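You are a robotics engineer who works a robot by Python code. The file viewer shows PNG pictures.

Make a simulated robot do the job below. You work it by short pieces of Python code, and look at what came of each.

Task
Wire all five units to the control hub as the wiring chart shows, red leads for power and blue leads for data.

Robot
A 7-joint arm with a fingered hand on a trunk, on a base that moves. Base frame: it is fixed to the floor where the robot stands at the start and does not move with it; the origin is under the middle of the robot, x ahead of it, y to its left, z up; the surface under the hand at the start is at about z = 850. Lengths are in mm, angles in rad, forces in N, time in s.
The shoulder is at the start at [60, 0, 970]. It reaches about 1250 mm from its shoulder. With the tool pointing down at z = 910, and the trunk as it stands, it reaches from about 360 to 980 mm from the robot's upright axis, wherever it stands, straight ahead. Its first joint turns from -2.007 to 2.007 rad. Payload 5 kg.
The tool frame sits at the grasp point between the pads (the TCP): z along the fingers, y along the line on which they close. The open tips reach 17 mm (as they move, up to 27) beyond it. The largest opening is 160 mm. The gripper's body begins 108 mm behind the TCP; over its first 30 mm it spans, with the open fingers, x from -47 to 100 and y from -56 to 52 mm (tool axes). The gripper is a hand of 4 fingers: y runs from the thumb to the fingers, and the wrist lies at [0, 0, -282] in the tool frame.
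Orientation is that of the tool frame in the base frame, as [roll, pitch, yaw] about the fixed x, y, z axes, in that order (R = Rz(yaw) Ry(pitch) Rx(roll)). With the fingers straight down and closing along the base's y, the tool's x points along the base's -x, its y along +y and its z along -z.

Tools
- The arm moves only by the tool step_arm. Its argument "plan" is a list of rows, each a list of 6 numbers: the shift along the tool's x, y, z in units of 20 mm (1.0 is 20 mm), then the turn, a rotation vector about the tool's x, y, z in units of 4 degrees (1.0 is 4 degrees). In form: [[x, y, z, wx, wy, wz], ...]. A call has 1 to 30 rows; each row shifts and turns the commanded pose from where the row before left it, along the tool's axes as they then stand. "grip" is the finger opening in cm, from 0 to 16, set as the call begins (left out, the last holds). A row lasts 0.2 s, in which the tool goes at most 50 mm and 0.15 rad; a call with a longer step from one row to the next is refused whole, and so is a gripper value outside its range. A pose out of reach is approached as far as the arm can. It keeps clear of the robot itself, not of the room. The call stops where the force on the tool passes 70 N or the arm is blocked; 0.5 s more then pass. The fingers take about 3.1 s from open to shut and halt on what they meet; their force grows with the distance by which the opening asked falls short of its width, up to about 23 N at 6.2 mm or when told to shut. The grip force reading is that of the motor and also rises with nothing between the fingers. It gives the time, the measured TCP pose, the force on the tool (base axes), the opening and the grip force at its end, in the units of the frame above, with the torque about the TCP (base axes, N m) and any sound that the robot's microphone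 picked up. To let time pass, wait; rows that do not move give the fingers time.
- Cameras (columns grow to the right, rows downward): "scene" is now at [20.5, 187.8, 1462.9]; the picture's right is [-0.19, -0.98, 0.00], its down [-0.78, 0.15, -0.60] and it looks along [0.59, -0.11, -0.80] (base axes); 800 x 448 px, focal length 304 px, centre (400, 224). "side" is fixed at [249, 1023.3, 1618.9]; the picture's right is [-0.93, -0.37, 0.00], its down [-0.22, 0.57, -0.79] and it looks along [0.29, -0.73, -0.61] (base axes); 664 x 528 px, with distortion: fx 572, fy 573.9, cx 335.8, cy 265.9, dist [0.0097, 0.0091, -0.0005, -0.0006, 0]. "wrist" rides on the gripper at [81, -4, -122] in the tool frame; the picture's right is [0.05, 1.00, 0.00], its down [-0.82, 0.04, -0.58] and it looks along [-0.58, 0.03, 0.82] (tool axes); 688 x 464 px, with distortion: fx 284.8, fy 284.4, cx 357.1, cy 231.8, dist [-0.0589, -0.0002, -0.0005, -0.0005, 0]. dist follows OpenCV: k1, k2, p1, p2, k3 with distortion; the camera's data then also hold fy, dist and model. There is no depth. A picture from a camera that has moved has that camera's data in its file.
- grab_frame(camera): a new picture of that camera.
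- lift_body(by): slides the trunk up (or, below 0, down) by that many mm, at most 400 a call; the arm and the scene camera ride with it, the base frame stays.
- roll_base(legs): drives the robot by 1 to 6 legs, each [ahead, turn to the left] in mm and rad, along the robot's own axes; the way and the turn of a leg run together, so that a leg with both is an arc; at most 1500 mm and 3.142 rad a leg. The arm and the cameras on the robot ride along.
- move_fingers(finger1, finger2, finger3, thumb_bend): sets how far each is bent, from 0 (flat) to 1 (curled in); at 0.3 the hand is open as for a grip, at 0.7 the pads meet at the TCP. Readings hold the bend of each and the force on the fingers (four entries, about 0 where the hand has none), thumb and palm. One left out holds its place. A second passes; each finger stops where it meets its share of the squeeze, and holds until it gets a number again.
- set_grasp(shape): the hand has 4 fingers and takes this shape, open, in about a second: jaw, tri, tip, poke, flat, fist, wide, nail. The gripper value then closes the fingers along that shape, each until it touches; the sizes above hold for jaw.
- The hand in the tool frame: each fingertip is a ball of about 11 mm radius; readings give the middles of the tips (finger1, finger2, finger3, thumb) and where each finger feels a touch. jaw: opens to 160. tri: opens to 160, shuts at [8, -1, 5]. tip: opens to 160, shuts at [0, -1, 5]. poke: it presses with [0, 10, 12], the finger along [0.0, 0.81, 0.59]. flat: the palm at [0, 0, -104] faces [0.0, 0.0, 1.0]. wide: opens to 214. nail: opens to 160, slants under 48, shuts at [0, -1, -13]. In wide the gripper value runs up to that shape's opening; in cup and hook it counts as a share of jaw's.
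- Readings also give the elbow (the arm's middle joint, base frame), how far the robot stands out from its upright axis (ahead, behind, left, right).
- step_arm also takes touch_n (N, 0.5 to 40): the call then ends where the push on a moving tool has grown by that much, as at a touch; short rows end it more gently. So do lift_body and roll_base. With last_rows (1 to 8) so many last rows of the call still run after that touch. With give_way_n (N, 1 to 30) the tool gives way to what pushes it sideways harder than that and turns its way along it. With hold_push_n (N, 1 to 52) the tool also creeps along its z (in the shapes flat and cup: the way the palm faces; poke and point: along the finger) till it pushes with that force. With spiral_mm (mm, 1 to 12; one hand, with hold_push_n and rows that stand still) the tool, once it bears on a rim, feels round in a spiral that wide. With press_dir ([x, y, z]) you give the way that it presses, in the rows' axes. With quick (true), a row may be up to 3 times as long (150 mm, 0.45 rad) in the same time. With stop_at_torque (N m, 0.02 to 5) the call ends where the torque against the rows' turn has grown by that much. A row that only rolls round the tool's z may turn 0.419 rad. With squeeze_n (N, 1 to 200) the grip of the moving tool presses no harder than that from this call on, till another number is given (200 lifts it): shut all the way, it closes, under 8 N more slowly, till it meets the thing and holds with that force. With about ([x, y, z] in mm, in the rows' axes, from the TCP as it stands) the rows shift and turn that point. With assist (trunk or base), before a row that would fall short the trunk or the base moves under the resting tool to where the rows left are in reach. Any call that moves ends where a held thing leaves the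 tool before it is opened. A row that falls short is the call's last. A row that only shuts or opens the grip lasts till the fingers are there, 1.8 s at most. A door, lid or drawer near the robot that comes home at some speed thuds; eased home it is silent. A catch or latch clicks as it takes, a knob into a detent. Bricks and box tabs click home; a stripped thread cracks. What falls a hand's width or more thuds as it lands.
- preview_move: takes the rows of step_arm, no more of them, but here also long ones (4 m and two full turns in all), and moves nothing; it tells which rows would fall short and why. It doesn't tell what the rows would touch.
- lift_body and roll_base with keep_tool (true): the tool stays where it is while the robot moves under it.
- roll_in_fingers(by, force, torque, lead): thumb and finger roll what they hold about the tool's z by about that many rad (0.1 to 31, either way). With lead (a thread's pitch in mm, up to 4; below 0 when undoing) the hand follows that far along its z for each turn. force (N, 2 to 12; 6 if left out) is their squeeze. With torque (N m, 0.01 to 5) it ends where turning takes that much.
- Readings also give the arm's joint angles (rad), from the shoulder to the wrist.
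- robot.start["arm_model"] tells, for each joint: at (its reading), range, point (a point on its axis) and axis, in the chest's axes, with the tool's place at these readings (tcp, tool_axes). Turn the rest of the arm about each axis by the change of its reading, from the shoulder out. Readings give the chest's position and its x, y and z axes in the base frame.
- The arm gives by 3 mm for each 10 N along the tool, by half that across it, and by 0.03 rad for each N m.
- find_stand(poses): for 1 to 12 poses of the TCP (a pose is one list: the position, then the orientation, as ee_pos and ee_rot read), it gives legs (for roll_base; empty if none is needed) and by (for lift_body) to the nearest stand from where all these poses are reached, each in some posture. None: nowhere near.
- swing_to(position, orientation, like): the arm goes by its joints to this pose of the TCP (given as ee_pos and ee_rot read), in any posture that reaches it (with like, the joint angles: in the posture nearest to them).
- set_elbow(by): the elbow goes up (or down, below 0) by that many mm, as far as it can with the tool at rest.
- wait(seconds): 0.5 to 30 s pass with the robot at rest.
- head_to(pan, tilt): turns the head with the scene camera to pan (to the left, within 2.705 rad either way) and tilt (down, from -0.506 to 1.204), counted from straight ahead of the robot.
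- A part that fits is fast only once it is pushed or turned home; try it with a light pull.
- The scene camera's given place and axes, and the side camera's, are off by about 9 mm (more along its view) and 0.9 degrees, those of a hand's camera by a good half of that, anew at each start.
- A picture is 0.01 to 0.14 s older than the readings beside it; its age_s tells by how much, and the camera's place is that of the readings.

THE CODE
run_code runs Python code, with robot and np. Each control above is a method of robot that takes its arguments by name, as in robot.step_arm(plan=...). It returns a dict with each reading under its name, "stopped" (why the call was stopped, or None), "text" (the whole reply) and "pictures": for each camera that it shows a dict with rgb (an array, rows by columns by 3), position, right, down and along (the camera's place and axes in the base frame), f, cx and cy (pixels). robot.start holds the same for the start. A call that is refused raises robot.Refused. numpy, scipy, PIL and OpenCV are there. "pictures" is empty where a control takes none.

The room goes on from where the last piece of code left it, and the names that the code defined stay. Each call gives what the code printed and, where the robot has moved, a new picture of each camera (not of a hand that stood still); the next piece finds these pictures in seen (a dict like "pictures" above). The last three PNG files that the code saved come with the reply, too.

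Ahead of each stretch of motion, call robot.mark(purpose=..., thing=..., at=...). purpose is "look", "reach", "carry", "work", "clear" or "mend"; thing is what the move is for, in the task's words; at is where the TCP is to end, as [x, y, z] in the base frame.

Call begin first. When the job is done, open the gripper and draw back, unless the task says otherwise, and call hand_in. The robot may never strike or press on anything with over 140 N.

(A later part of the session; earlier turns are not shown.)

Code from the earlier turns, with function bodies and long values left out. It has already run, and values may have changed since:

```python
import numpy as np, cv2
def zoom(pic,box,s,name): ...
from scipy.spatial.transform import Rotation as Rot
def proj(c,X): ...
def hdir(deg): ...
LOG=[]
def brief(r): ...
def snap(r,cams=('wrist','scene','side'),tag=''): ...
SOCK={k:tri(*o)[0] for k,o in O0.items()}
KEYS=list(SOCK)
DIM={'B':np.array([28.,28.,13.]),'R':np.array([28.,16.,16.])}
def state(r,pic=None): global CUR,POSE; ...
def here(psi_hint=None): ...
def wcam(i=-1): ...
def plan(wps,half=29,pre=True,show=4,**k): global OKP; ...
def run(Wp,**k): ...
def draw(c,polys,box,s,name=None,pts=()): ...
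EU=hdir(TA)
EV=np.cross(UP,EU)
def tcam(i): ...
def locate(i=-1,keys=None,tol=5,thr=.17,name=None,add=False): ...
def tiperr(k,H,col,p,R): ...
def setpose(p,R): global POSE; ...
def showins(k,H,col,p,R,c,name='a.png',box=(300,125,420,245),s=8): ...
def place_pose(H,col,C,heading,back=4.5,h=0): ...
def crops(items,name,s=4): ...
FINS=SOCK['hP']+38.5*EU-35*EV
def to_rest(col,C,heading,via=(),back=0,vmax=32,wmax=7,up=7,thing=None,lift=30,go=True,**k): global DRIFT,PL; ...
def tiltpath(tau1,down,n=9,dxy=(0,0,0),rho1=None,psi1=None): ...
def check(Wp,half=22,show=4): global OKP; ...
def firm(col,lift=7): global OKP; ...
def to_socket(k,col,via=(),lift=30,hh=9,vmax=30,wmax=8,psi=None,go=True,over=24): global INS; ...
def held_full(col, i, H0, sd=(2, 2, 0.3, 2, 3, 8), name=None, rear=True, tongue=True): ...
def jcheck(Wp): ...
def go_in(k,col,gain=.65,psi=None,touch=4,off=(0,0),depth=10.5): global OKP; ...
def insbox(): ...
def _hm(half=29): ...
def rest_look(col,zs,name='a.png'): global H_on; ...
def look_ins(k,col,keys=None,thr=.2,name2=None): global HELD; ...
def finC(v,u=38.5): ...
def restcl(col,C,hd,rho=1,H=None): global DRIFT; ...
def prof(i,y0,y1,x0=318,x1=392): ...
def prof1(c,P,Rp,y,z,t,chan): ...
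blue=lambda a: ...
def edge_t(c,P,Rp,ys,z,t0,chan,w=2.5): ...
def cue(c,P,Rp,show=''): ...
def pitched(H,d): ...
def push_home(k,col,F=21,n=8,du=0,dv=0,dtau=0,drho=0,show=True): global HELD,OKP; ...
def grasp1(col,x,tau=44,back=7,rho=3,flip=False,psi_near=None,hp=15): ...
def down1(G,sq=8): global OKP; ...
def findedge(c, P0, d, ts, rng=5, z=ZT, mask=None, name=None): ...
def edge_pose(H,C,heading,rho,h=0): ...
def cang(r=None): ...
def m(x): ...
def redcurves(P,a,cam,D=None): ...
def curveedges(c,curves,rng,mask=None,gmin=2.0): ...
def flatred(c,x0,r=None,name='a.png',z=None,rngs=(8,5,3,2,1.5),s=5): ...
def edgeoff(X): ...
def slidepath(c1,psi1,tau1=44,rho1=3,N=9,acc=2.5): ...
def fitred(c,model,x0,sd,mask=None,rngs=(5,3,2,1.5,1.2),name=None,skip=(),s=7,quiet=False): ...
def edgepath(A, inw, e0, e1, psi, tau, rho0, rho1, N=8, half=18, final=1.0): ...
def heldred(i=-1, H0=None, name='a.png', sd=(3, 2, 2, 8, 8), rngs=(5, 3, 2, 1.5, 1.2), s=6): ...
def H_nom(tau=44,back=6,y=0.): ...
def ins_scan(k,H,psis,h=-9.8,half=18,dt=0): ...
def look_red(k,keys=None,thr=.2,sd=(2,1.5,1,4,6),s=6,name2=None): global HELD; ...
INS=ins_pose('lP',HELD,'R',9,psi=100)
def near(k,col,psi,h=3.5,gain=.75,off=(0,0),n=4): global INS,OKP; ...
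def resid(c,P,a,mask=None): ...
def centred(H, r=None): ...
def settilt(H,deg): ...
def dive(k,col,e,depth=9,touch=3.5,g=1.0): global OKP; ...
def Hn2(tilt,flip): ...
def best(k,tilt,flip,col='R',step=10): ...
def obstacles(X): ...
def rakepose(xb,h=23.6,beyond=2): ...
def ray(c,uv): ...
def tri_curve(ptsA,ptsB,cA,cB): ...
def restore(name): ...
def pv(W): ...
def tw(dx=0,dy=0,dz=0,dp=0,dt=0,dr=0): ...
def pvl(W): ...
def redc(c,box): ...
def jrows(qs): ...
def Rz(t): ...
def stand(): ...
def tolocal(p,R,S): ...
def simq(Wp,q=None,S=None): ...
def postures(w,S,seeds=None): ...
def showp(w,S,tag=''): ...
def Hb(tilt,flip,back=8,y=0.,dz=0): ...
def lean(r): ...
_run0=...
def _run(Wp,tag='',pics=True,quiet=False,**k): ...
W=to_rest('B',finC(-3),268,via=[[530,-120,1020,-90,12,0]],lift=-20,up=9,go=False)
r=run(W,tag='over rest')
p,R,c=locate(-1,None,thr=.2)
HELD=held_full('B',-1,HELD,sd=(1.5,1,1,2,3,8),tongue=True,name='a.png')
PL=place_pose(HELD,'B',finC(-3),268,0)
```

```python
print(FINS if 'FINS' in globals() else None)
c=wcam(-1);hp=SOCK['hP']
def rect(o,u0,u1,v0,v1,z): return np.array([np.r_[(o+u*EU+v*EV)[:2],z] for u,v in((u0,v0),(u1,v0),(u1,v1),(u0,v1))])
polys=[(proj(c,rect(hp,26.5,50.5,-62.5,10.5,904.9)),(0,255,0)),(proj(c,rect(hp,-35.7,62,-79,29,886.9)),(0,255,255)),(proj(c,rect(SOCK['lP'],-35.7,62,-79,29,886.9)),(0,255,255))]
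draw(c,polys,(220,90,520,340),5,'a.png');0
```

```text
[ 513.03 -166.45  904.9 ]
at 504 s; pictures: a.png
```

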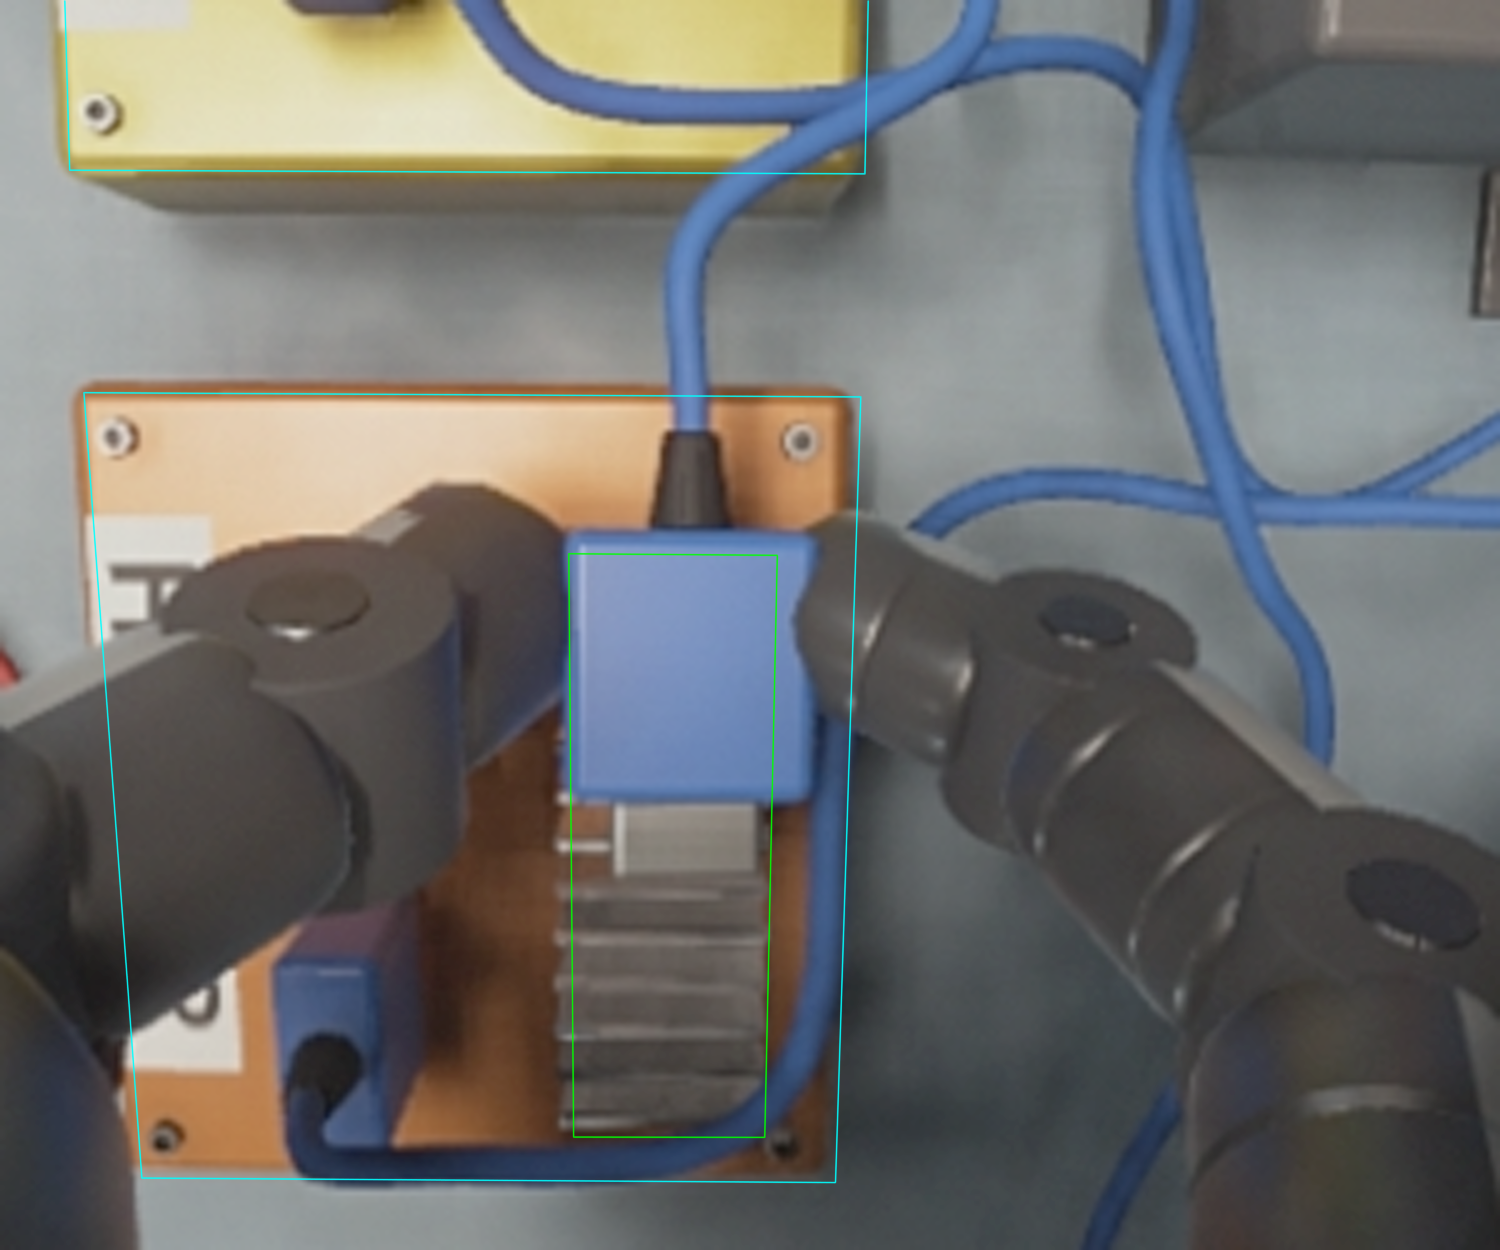

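```python
b=here();d=PL-b+np.r_[-.9*EU-1*EV,0,0,0];d[3]=0;d[5]=0;OKP=True
robot.mark(purpose='work',thing='blue lead: tilt its plug in the pinch',at=(b+d)[:3].round().tolist())
Wp=np.array([b,b+d*[.6,.6,.2,0,.5,0],b+d*[1,1,.4,0,1,0]]+[b+d+[0,0,2.5-k*1.1,0,0,0] for k in range(0,7)])
r=run(Wp,pics=False,touch_n=2.5);print('contact',r['stopped'] is not None,here()-b-d,r.get('touch'))
r=state(robot.step_arm(plan=[[0]*6],squeeze_n=4));brief(r);print(r.get('touch'))
W=tiltpath(-45,1.5,n=13,rho1=.5);check(W);jcheck(W)
```

```text
t 506.1 stop None pos [ 513.6 -130.7  915.9] psi/tau/roll [-95.7  22.1  -0.5] F [1.1 1.6 0.7] open 137.2 gf 22.0
  bend [0.0, 0.67, 0.04, 0.65] ff [0.0, 22.2, 0.1, 0.0, 21.5, 0.0] tips [-0.1, 18.2, 5.2] [0.3, -20.8, 2.0] q [ 1.7   0.58  0.14  1.34  0.32  1.26 -0.15]
  miss [-1.25 -0.91  3.35  0.11  0.17 -0.02] []
contact False [-1.25 -0.91 -0.75  0.11  0.17 -0.02] [None, [-0.1, 14.1, 5.4], None, [-0.2, -11.8, 3.2]]
t 506.7 stop None pos [ 513.5 -130.7  916.1] psi/tau/roll [-95.7  22.1  -0.5] F [0.35 0.14 0.44] open 137.8 gf 15.9
  bend [0.0, 0.67, 0.04, 0.65] ff [0.0, 16.1, 0.0, 0.0, 15.7, 0.0] tips [-0.1, 18.2, 5.2] [0.0, -21.9, 2.7] q [ 1.7   0.58  0.14  1.34  0.32  1.26 -0.15]
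[None, [0.3, 14.2, 4.8], None, [-0.4, -11.3, 2.9]]
[(np.float64(-3.2), 'feat h', 'f2'), (np.float64(3.7), 'hub', 'f1'), (np.float64(6.3), 'unit h', 'nail'), (np.float64(15.1), 'plug lP', 'cam')]
every row is in reach
joint margins [0.   0.88 2.35 1.23 2.23 0.56 2.55] j2min 0.56 ikerr 0.000 end [ 1.09  0.7  -0.19  1.29 -0.63  1.44  0.46]
at 507 s; pictures: scene, wrist, side
```

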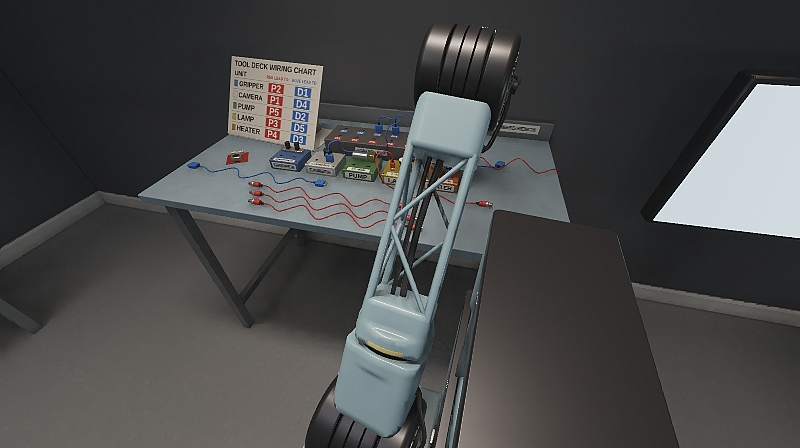

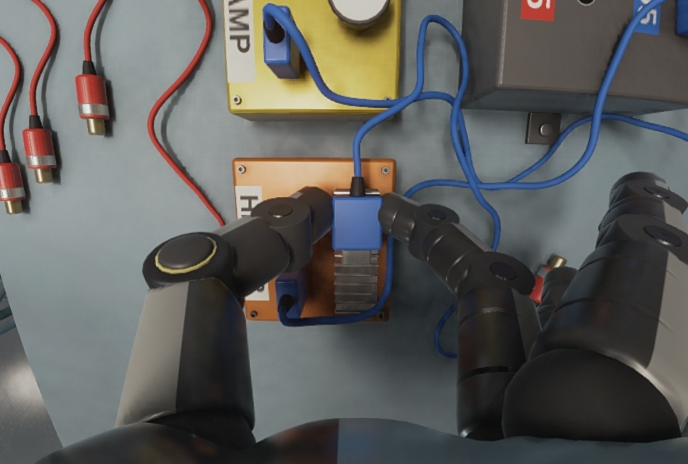

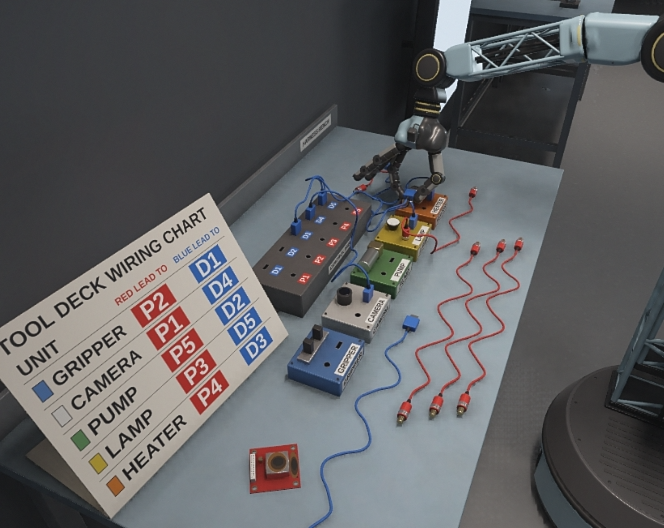

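```python
r=state(robot.step_arm(plan=[[0]*6]*3,squeeze_n=4));print(r['finger forces'],r['force'],r['bend'])
if max(r['finger forces'])<7:
    W=tiltpath(-45,1.3,n=13,rho1=.5);OKP=True
    r=run(W,pics=False);print(r.get('touch'));snap(r,cams=('wrist',),tag='tilted');HELD=Hb(44,True,6.6,.4);rest_look('B',904.9)
```

```text
[0.0, 13.9, 0.1, 0.1, 13.8, 0.0] [0.4, -0.2, 0.5] [0.0, 0.67, 0.04, 0.64]
at 511 s; pictures: scene, wrist, side
```

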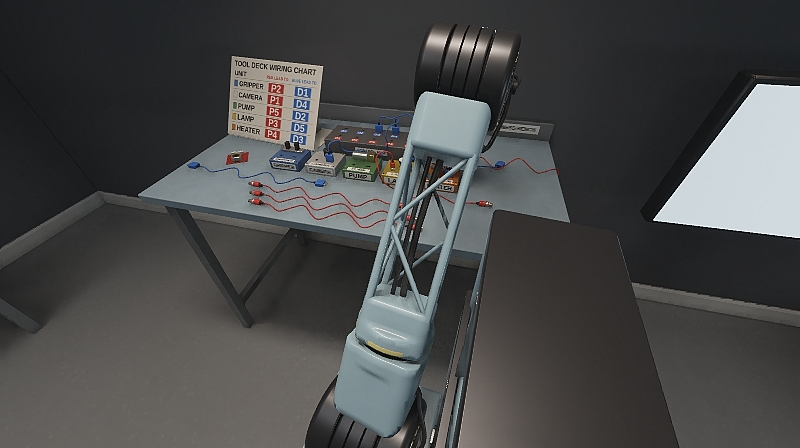

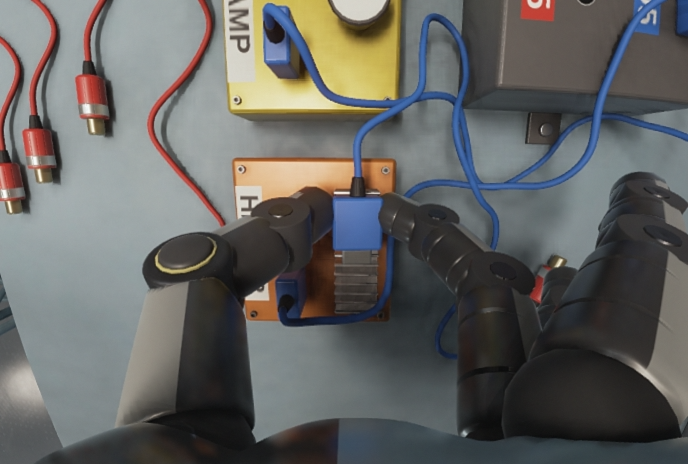

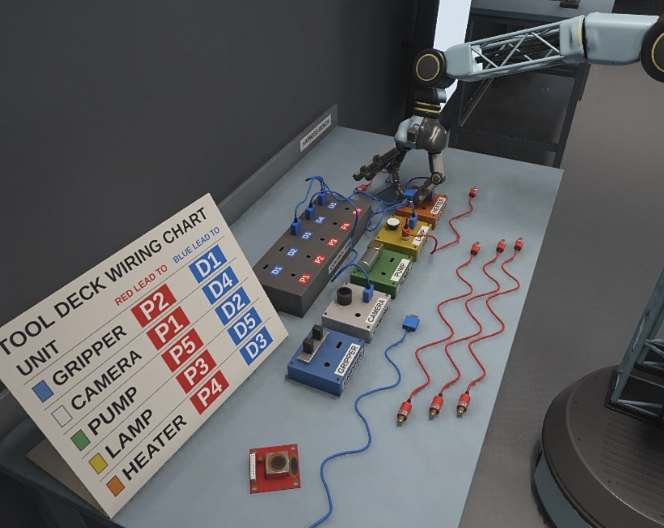

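```python
DRIFT=True
W=tiltpath(-45,1.5,n=13,rho1=.8,psi1=here()[3]-6);check(W);DRIFT=False
r=state(robot.step_arm(plan=[[0]*6]*2,grip=0,squeeze_n=4));print(r['finger forces'],r['force'],r['bend'])
if max(r['finger forces'])<8 and OKP:
    W=tiltpath(-45,1.5,n=13,rho1=.8,psi1=here()[3]-6)
    r=run(W,pics=False);print(r.get('touch'));snap(r,cams=('wrist',),tag='tilted');HELD=Hb(44,True,6.6,.4);rest_look('B',904.9)
```

```text
[(np.float64(-3.5), 'feat h', 'f2'), (np.float64(6.1), 'unit h', 'nail'), (np.float64(8.2), 'hub', 'f1d'), (np.float64(22.4), 'plug hD', 'thumb')]
every row is in reach
[0.0, 3.4, 0.0, 0.1, 3.0, 0.0] [0.1, -0.2, 1.2] [0.12, 0.66, 0.12, 0.64]
t 517.2 stop None pos [ 515.3 -126.9  913. ] psi/tau/roll [-101.5  -45.2    1. ] F [2.  0.5 1.5] open 20.3 gf 4.3
  bend [0.19, 0.66, 0.18, 0.64] ff [0.0, 5.0, 0.0, 0.1, 2.0, 0.0] tips [-0.3, 18.1, 5.7] [0.8, -22.3, 3.0] q [ 1.09  0.74 -0.21  1.22 -0.59  1.52  0.5 ]
  miss [ 0.77 -0.38  0.3   0.1  -0.19  0.02] []
[None, [0.7, 14.4, 8.8], None, [0.1, -12.0, 3.7]]
locate [ 1.24  1.56  0.47 -1.24  1.11 -0.06] {'hP': (np.float64(0.07), [0.0, 0.0])}
full [-0.02 -0.03 -1.46 -1.93  1.73 -1.81 -0.01] held [-3.99 -0.42 10.27] axis [-0.73  0.03  0.69] w [0.06 1.   0.01] 12 0 err 0.06
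pinch height 5.2 plug ypr [-99.8   -1.78  -1.96] tips [array([-5.2, 18.6,  1.7]), array([ -9.2, -21.7,   0.9])] lowest -2.1
at 517 s; pictures: scene, wrist, side, a.png
```

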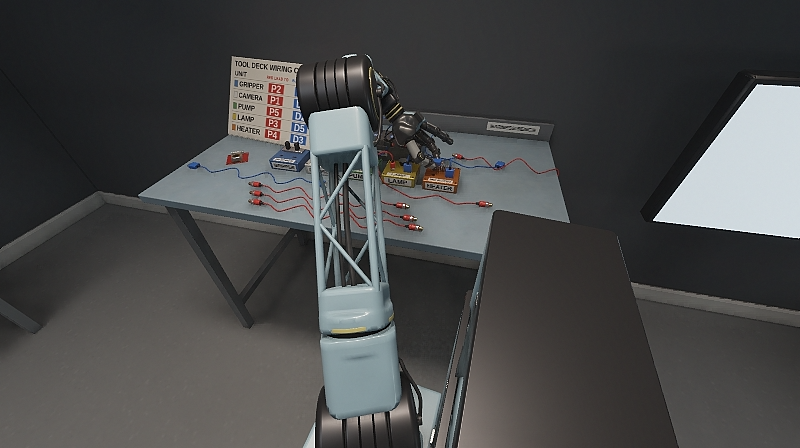

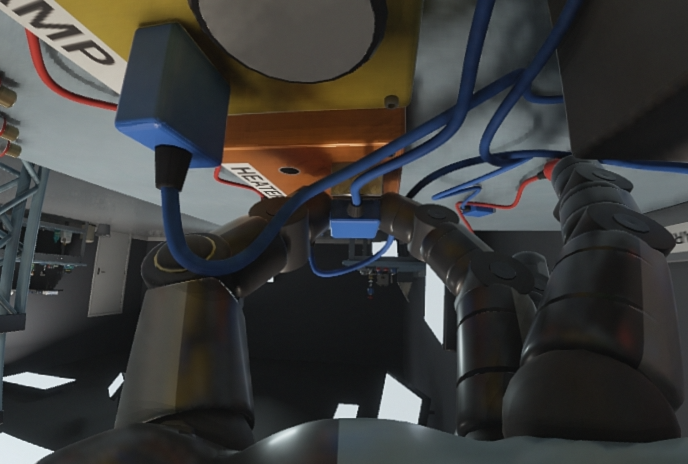

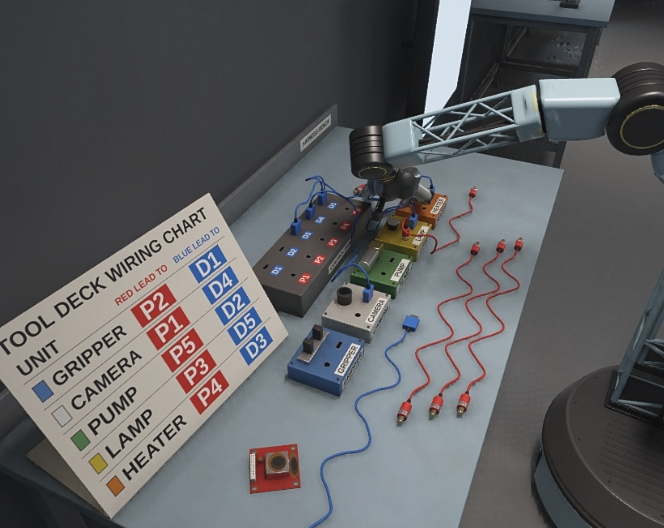

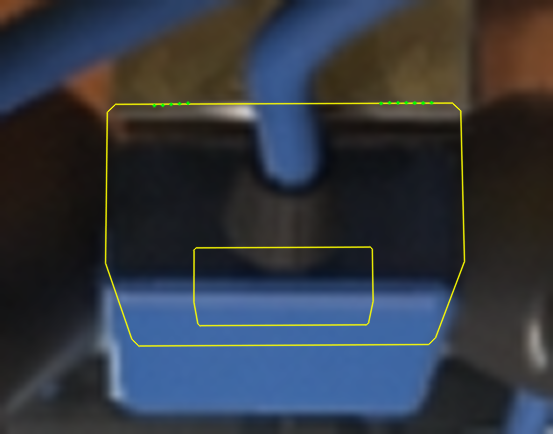

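```python
def Hf(tilt,back,n,y=.3,yaw=2.,roll=0.):
    # flipped blue plug: n = offset of its middle toward the camera-far (upper) side
    t=np.radians(tilt);a=np.array([-np.cos(t),0,np.sin(t)]);w=np.array([0,1.,0]);R=np.array([a,w,np.cross(a,w)]).T
    R=R@Rot.from_euler('zx',[yaw,roll],degrees=True).as_matrix()
    return np.array([0,y,4.5])+back*R[:,0]+n*R[:,2],R
def edgerows(i,H):
    c=tcam(i);L,Wd,T=DIM['B'];return [proj(c,H[0]+H[1]@np.array([x,-7,z]))[1] for x,z in((-L/2,-T/2),(-L/2,T/2),(L/2,T/2))]
im=LOG[-1]['wrist']['rgb'].astype(int);print([(y,tuple(im[y,340:345].mean(0).round().astype(int).tolist())) for y in range(192,243,1)])
for t in(30,35,40,44):
    for n in(0,1.5,3): print(t,n,np.round(edgerows(-1,Hf(t,6.6,n)),1))
```

```text
[(192, (74, 62, 38)), (193, (78, 67, 49)), (194, (94, 86, 75)), (195, (82, 75, 68)), (196, (38, 32, 26)), (197, (32, 26, 20)), (198, (35, 31, 27)), (199, (31, 29, 28)), (200, (22, 23, 23)), (201, (18, 20, 22)), (202, (18, 21, 24)), (203, (19, 21, 25)), (204, (19, 22, 26)), (205, (20, 23, 27)), (206, (21, 23, 28)), (207, (22, 24, 29)), (208, (24, 25, 31)), (209, (23, 25, 31)), (210, (24, 26, 31)), (211, (24, 26, 32)), (212, (23, 26, 31)), (213, (22, 26, 31)), (214, (23, 26, 32)), (215, (23, 26, 33)), (216, (22, 26, 35)), (217, (18, 26, 39)), (218, (22, 34, 58)), (219, (46, 66, 102)), (220, (51, 75, 119)), (221, (85, 112, 160)), (222, (81, 112, 165)), (223, (68, 104, 162)), (224, (65, 103, 164)), (225, (63, 104, 165)), (226, (63, 104, 165)), (227, (63, 104, 165)), (228, (64, 105, 165)), (229, (64, 104, 165)), (230, (63, 104, 165)), (231, (64, 104, 165)), (232, (64, 104, 165)), (233, (63, 103, 165)), (234, (64, 104, 166)), (235, (64, 105, 166)), (236, (68, 105, 162)), (237, (69, 98, 143)), (238, (47, 64, 89)), (239, (49, 55, 63)), (240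, (55, 57, 58)), (241, (58, 59, 58)), (242, (60, 61, 60))]
30 0 [193.3 214.9 237. ]
30 1.5 [195.8 217.5 239.3]
30 3 [198.3 220.2 241.7]
35 0 [193.8 216.4 234.5]
35 1.5 [196.4 219.2 236.9]
35 3 [199.1 222.  239.3]
40 0 [194.5 218.  231.8]
40 1.5 [197.2 220.8 234.3]
40 3 [200.  223.7 236.7]
44 0 [195.1 219.1 229.6]
44 1.5 [197.9 222.1 232.1]
44 3 [200.7 225.  234.5]
at 517 s; pictures: none, as the robot has not moved
```

```python
DRIFT=True
W=tiltpath(-51,.2,n=4,dxy=2.2*hdir(here()[3]));check(W,show=6);DRIFT=False;print(pv(W[::2]))
r=run(W,pics=False);print(r.get('touch'));snap(r,cams=('wrist',),tag='tilted')
im=LOG[-1]['wrist']['rgb'].astype(int);print([(y,int(im[y,340:345,2].mean())) for y in range(190,243,1)])
zoom(LOG[-1]['wrist'],(315,180,400,250),8,'a.png')
```

```text
[(np.float64(-1.0), 'feat h', 'f2'), (np.float64(5.4), 'hub', 'f1d'), (np.float64(7.6), 'unit h', 'nail'), (np.float64(18.5), 'unit l', 'cam'), (np.float64(21.2), 'head', 'cam'), (np.float64(21.7), 'plug lD', 'thumb')]
every row is in reach
every row is in reach
t 518.5 stop None pos [ 515.1 -129.   911.9] psi/tau/roll [-101.8  -51.2    1.1] F [3.  0.6 3.3] open 20.6 gf 4.4
  bend [0.19, 0.66, 0.18, 0.64] ff [0.1, 6.4, 0.0, 0.0, 2.1, 0.1] tips [-0.3, 18.1, 5.7] [0.8, -22.3, 3.0] q [ 1.08  0.78 -0.21  1.21 -0.67  1.56  0.53]
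  miss [ 0.2   0.24 -2.11 -0.23 -0.07  0.18] []
[None, [1.8, 12.8, 7.5], None, [-0.2, -12.6, 4.0]]
[(190, 77), (191, 93), (192, 105), (193, 115), (194, 122), (195, 121), (196, 122), (197, 173), (198, 118), (199, 52), (200, 32), (201, 30), (202, 27), (203, 25), (204, 26), (205, 26), (206, 27), (207, 27), (208, 27), (209, 27), (210, 30), (211, 32), (212, 31), (213, 30), (214, 30), (215, 30), (216, 30), (217, 30), (218, 32), (219, 34), (220, 41), (221, 63), (222, 102), (223, 126), (224, 171), (225, 186), (226, 175), (227, 179), (228, 181), (229, 182), (230, 182), (231, 182), (232, 182), (233, 180), (234, 162), (235, 79), (236, 41), (237, 33), (238, 28), (239, 28), (240, 28), (241, 27), (242, 27)]
at 518 s; pictures: scene, wrist, side, a.png
```

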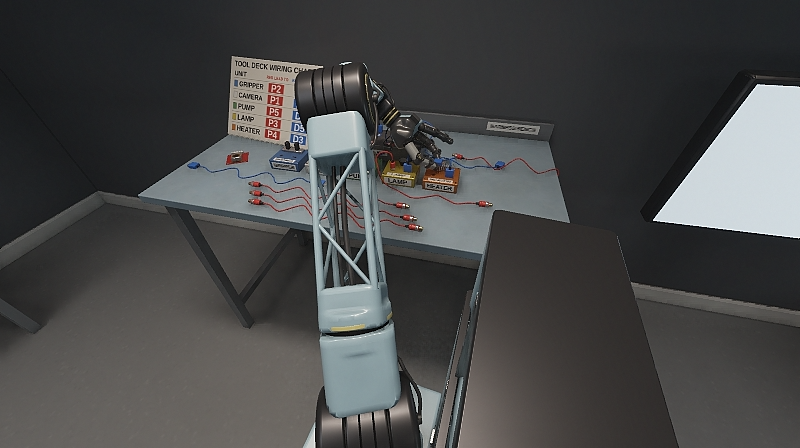

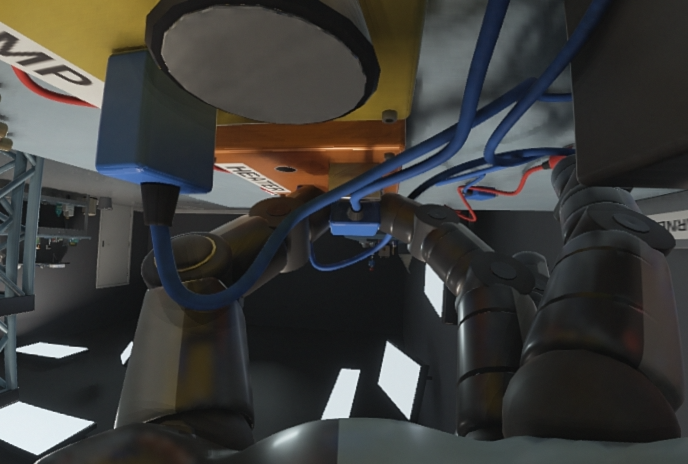

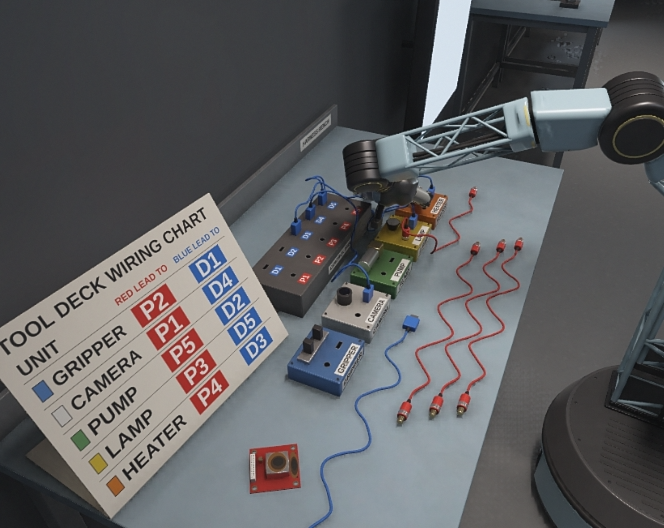

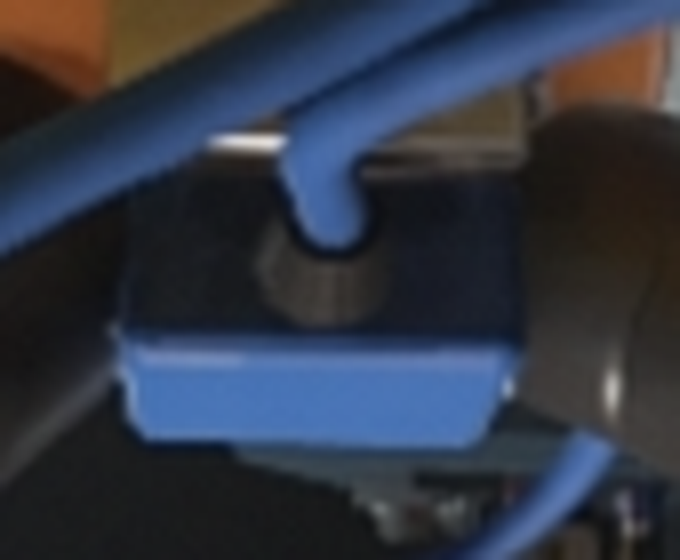

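```python
robot.mark(purpose='carry',thing='blue lead to the pump',at=[484,88,930])
firm('B');b=here()
W=plan([b+[0,0,35,0,6,0],[500,-125,1005,-125,-10,0],[465,-135,1020,-160,25,0]],22,vmax=30,wmax=8,blend=25);jcheck(W)
r=run(W,pics=False)
r=state(robot.roll_base(legs=[[225,.03]]));lean(r);brief(r);print(r['robot x, y, heading']);snap(r,tag='rolled')
im=LOG[-1]['wrist']['rgb'].astype(int);print([(y,int(im[y,340:345,2].mean())) for y in range(194,243,1)])
zoom(LOG[-1]['wrist'],(315,180,400,250),8,'a.png');crops([(LOG[-1]['side'],(270,110,480,290))],'b.png',5)
```

```text
t 520.9 stop None pos [ 514.8 -129.3  919.4] psi/tau/roll [-101.7  -51.1    1. ] F [0.77 0.15 0.52] open 131.5 gf 20.0
  bend [0.04, 0.67, 0.03, 0.65] ff [0.0, 20.7, 0.0, 0.0, 20.0, 0.1] tips [-0.3, 18.1, 5.7] [0.3, -19.7, 2.8] q [ 1.07  0.77 -0.22  1.2  -0.67  1.57  0.52]
[None, [-0.3, 14.2, 6.2], None, [0.1, -12.2, 3.8]]
clear: feat h/f2 1.1@0, feat h/thumb 3.8@0, hub/f1 11.3@0, unit h/nail 13.1@0
15 rows; every row is in reach
joint margins [0.   0.53 2.38 0.89 2.18 0.38 2.04] j2min 0.21 ikerr 0.000 end [ 1.47  0.21 -0.09  1.68  0.28  0.88  0.96]
t 524.4 stop None pos [ 464.2 -135.  1021. ] psi/tau/roll [-160.2   24.9   -0.3] F [0.3 0.5 0. ] open 134.2 gf 20.3
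  bend [0.02, 0.67, 0.0, 0.65] ff [0.0, 20.2, 0.0, 0.0, 20.1, 0.0] tips [-0.3, 18.1, 5.7] [0.3, -19.7, 2.8] q [ 1.43  0.21 -0.14  1.68  0.3   0.89  0.94]
  miss [ 0.18  0.66  1.45 -0.04 -0.05 -0.32] []
t 526.4 stop None pos [ 493.2  122.4 1019.9] psi/tau/roll [-158.1   24.8   -0.2] F [ 0.4  0.3 -0.8] open 134.2 gf 20.1
  bend [0.02, 0.67, 0.0, 0.65] ff [0.0, 20.2, 0.0, 0.0, 20.1, 0.1] tips [-0.3, 18.1, 5.7] [0.3, -19.7, 2.8] q [ 1.43  0.21 -0.14  1.67  0.3   0.89  0.94]
[-220.2, 71.4, 1.466]
[(194, 37), (195, 36), (196, 39), (197, 41), (198, 44), (199, 52), (200, 65), (201, 72), (202, 92), (203, 107), (204, 110), (205, 109), (206, 108), (207, 108), (208, 107), (209, 105), (210, 104), (211, 103), (212, 102), (213, 100), (214, 99), (215, 98), (216, 97), (217, 96), (218, 95), (219, 93), (220, 93), (221, 114), (222, 132), (223, 118), (224, 107), (225, 109), (226, 111), (227, 108), (228, 109), (229, 110), (230, 109), (231, 108), (232, 109), (233, 107), (234, 103), (235, 96), (236, 103), (237, 99), (238, 110), (239, 111), (240, 114), (241, 115), (242, 116)]
at 527 s; pictures: scene, wrist, side, a.png, b.png
```

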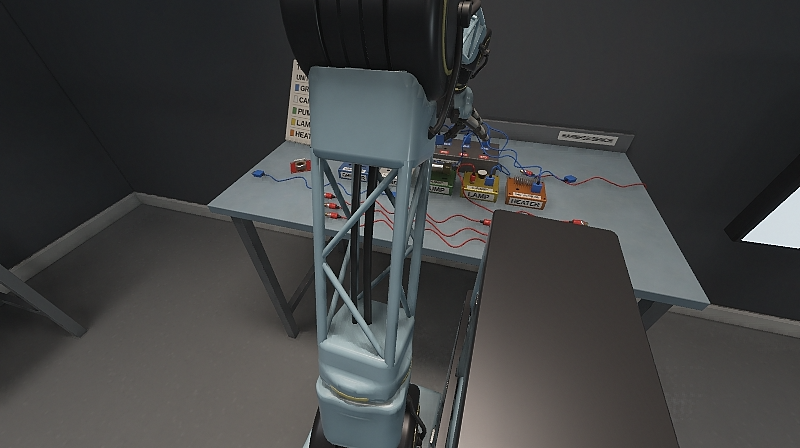

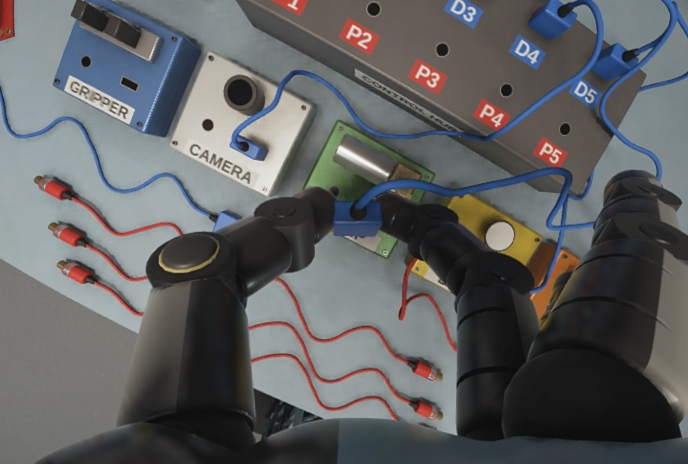

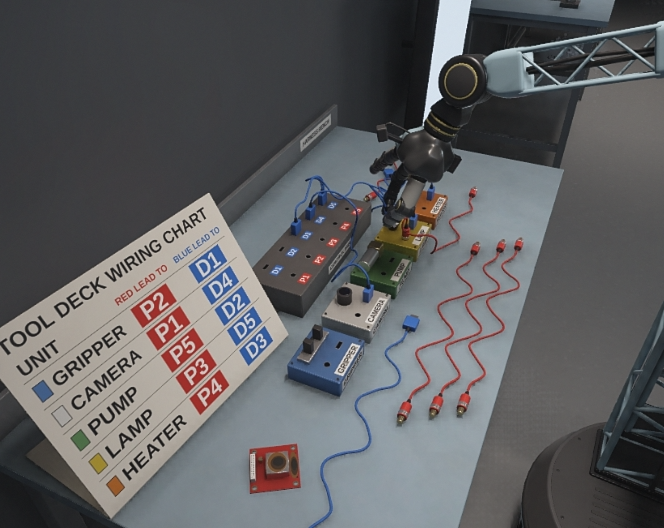

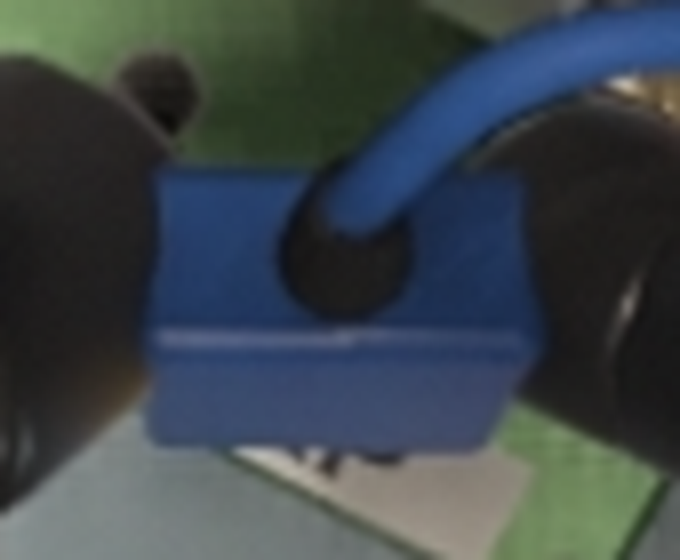

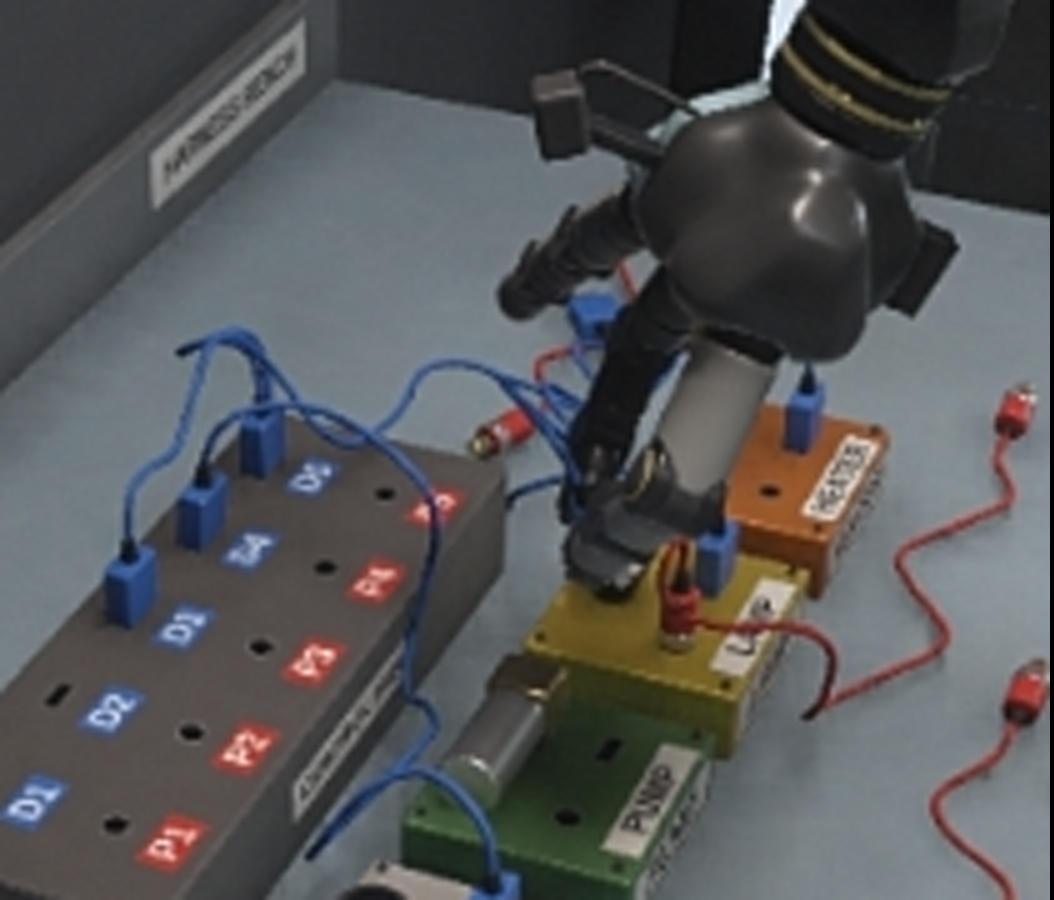

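```python
H=held_full('B',-1,Hf(41,6.6,2.8),sd=(.7,1,2,3,2,3),tongue=False,name='b.png');HELD=settilt(H,41.5)
W=to_socket('pD','B',lift=-10,go=False,vmax=24,wmax=7);jcheck(W)
robot.mark(purpose='carry',thing='blue lead to the pump\'s data socket',at=INS[:3].round().tolist())
r=run(W,tag='hover pD');print(r.get('touch'))
e=look_ins('pD','B')
```

```text
full [ 0.03 -1.06 -0.08 -0.71 -1.3   0.25  0.02] held [-6.82 -0.61  6.87] axis [-0.75  0.01  0.66] w [0.02 1.   0.  ] 40 0 err 0.19
ins [ 488.58   89.38  929.01 -184.04   48.5    -0.7 ] [(np.float64(-2.8), 'unit l', 'f3'), (np.float64(5.6), 'unit p', 'nail'), (np.float64(7.3), 'feat p', 'nail'), (np.float64(13.7), 'plug lD', 'f1')]
clear: plug lD/f3 15.4@9, feat p/nail 18.5@9, feat p/thumb 18.8@9, feat p/f2 20.1@9
9 rows; every row is in reach
joint margins [0.25 0.43 2.37 0.42 2.43 1.12 1.78] j2min 0.11 ikerr 0.000 end [ 1.49  0.15 -0.04  2.14  0.43  0.01  1.16]
t 530.8 stop None pos [487.3  88.9 930.1] psi/tau/roll [176.   48.5  -0.4] F [-0.4  0.2  0.1] open 134.2 gf 20.1
  bend [0.02, 0.67, 0.0, 0.65] ff [0.0, 20.2, 0.1, 0.1, 20.2, 0.0] tips [-0.3, 18.1, 5.7] [0.3, -19.7, 2.8] q [ 1.47  0.14 -0.05  2.14  0.44  0.01  1.15]
  miss [ 0.12  0.46 -0.91  0.11  0.04  0.19] []
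[None, [-0.1, 13.7, 5.0], None, [0.4, -11.0, 3.2]]
locate [ 3.79 -0.45 -2.65 -0.02  0.5   1.25] {'P1': (np.float64(0.07), [-0.0, -0.0]), 'P2': (np.float64(0.06), [0.0, 0.0]), 'P3': (np.float64(0.08), [0.1, 0.0]), 'P4': (np.float64(0.11), [0.0, 0.0]), 'P5': (np.float64(0.06), [-0.0, -0.0]), 'cP': (np.float64(0.03), [-0.0, -0.0])}
full [ 0.06 -0.1   0.21 -2.68 -0.01 -0.65  0.03] held [-7.01 -0.53  6.71] axis [-0.76  0.01  0.65] w [0.05 1.   0.04] 42 0 err 0.18
tip rel. socket (u,v,h) [-0.5  -3.52 10.87] lean u,v [-0.61 -0.21] yaw 2.7
at 531 s; pictures: scene, wrist, side, b.png, a.png
```

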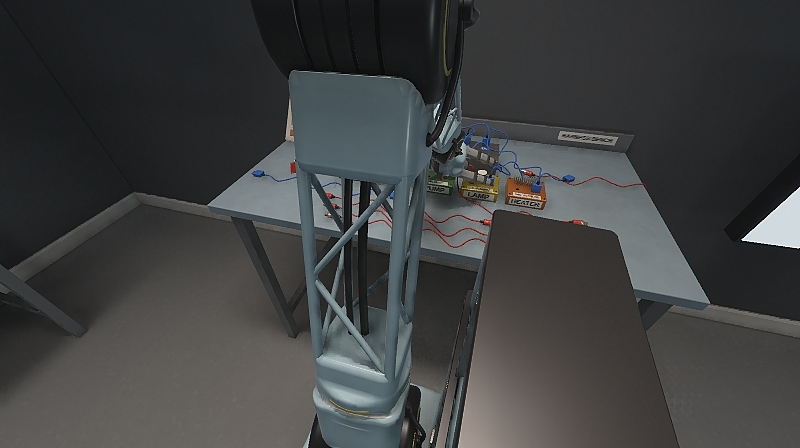

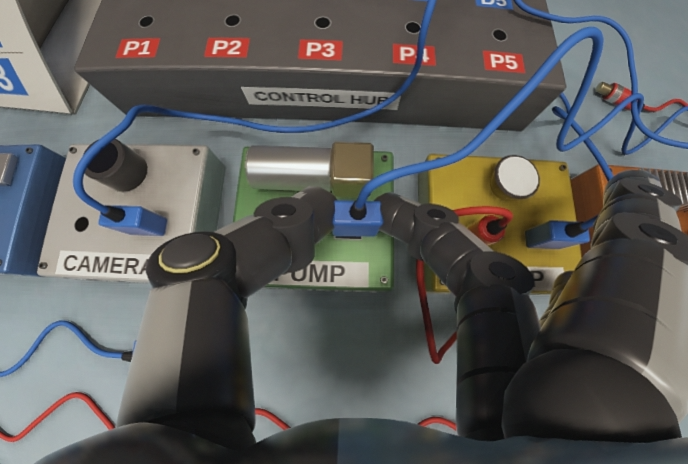

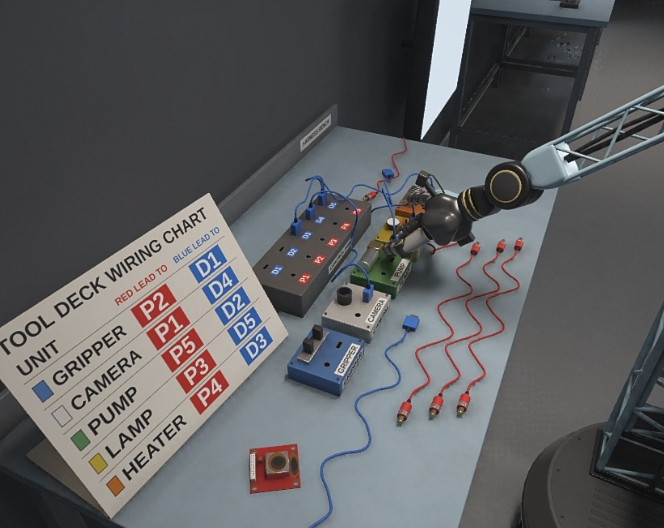

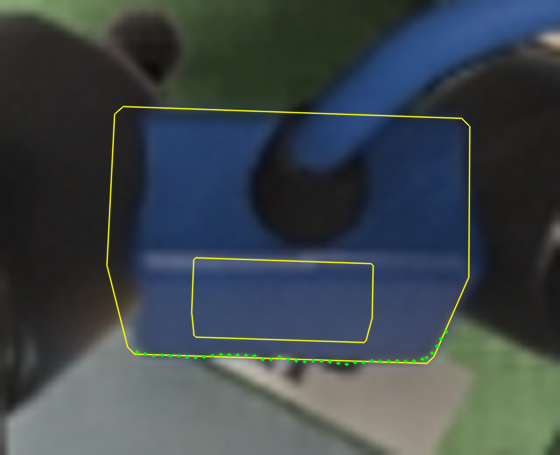

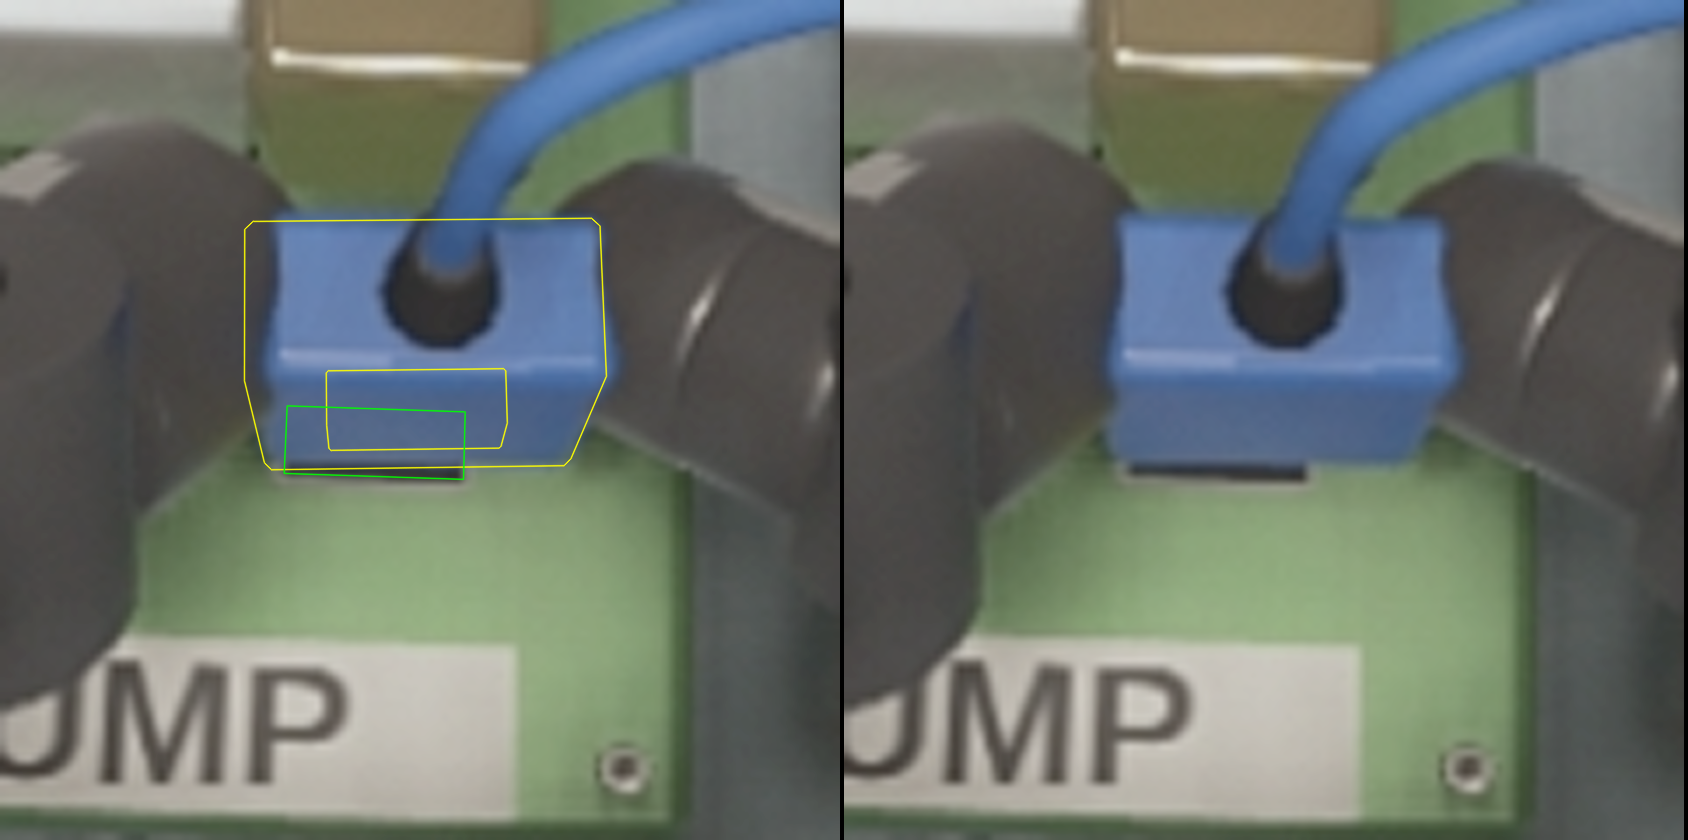

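```python
def tweak(H,side=0,yaw=0,roll=0,n=0,along=0):
    sg=np.sign(H[1][1,1]);R=H[1]@Rot.from_euler('zx',[yaw*sg,roll],degrees=True).as_matrix()
    return H[0]+side*np.array([0,1.,0])+n*H[1][:,2]+along*H[1][:,0],R
p,R,c=locate(-1,[q for q in KEYS if q!='pD'],thr=.2)
HELD=tweak(HELD,side=.9,yaw=-1.2,roll=1.2,n=-.15);tiperr('pD',HELD,'B',p,R);showins('pD',HELD,'B',p,R,c,name='b.png',s=7,box=insbox())
e=go_in('pD','B',gain=.95)
```

```text
locate [ 3.79 -0.45 -2.65 -0.02  0.5   1.25] {'P1': (np.float64(0.07), [-0.0, -0.0]), 'P2': (np.float64(0.06), [0.0, 0.0]), 'P3': (np.float64(0.08), [0.1, 0.0]), 'P4': (np.float64(0.11), [0.0, 0.0]), 'P5': (np.float64(0.06), [-0.0, -0.0]), 'cP': (np.float64(0.03), [-0.0, -0.0])}
tip rel. socket (u,v,h) [-0.38 -3.94 10.87] lean u,v [-0.64  0.99] yaw 1.5
correction [ 0.3  4.3 -0.  -1.5  0.7  1. ] [(np.float64(-1.6), 'unit l', 'f3'), (np.float64(4.2), 'unit p', 'nail'), (np.float64(6.5), 'feat p', 'nail')]
t 533.4 stop stopped in row 11: the force on the tool changed by as much as was asked; the commanded pose now lies on the row's line, as far along as the tool got pos [488.2  91.9 915.7] psi/tau/roll [174.4  49.2   0.5] F [-0.3 -1.1 -0.5] open 134.2 gf 20.2
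  bend [0.02, 0.67, 0.0, 0.65] ff [0.0, 20.7, 0.0, 0.0, 19.5, 0.0] tips [-0.3, 18.1, 5.7] [0.3, -19.7, 2.8] q [ 1.31  0.17 -0.2   2.16  0.47 -0.05  1.15]
  miss [ 0.35  1.81  5.51  0.12 -0.09 -0.12] []
locate [ 1.8  -0.06 -0.06  0.21  0.9   2.  ] {'P4': (np.float64(0.06), [0.0, -0.0]), 'P5': (np.float64(0.05), [-0.0, 0.0]), 'cP': (np.float64(0.02), [0.0, -0.0])}
tip rel. socket (u,v,h) [ 0.28 -0.06 -3.71] lean u,v [-0.07  0.1 ] yaw -0.0
at 533 s; pictures: scene, wrist, side, b.png, a.png
```

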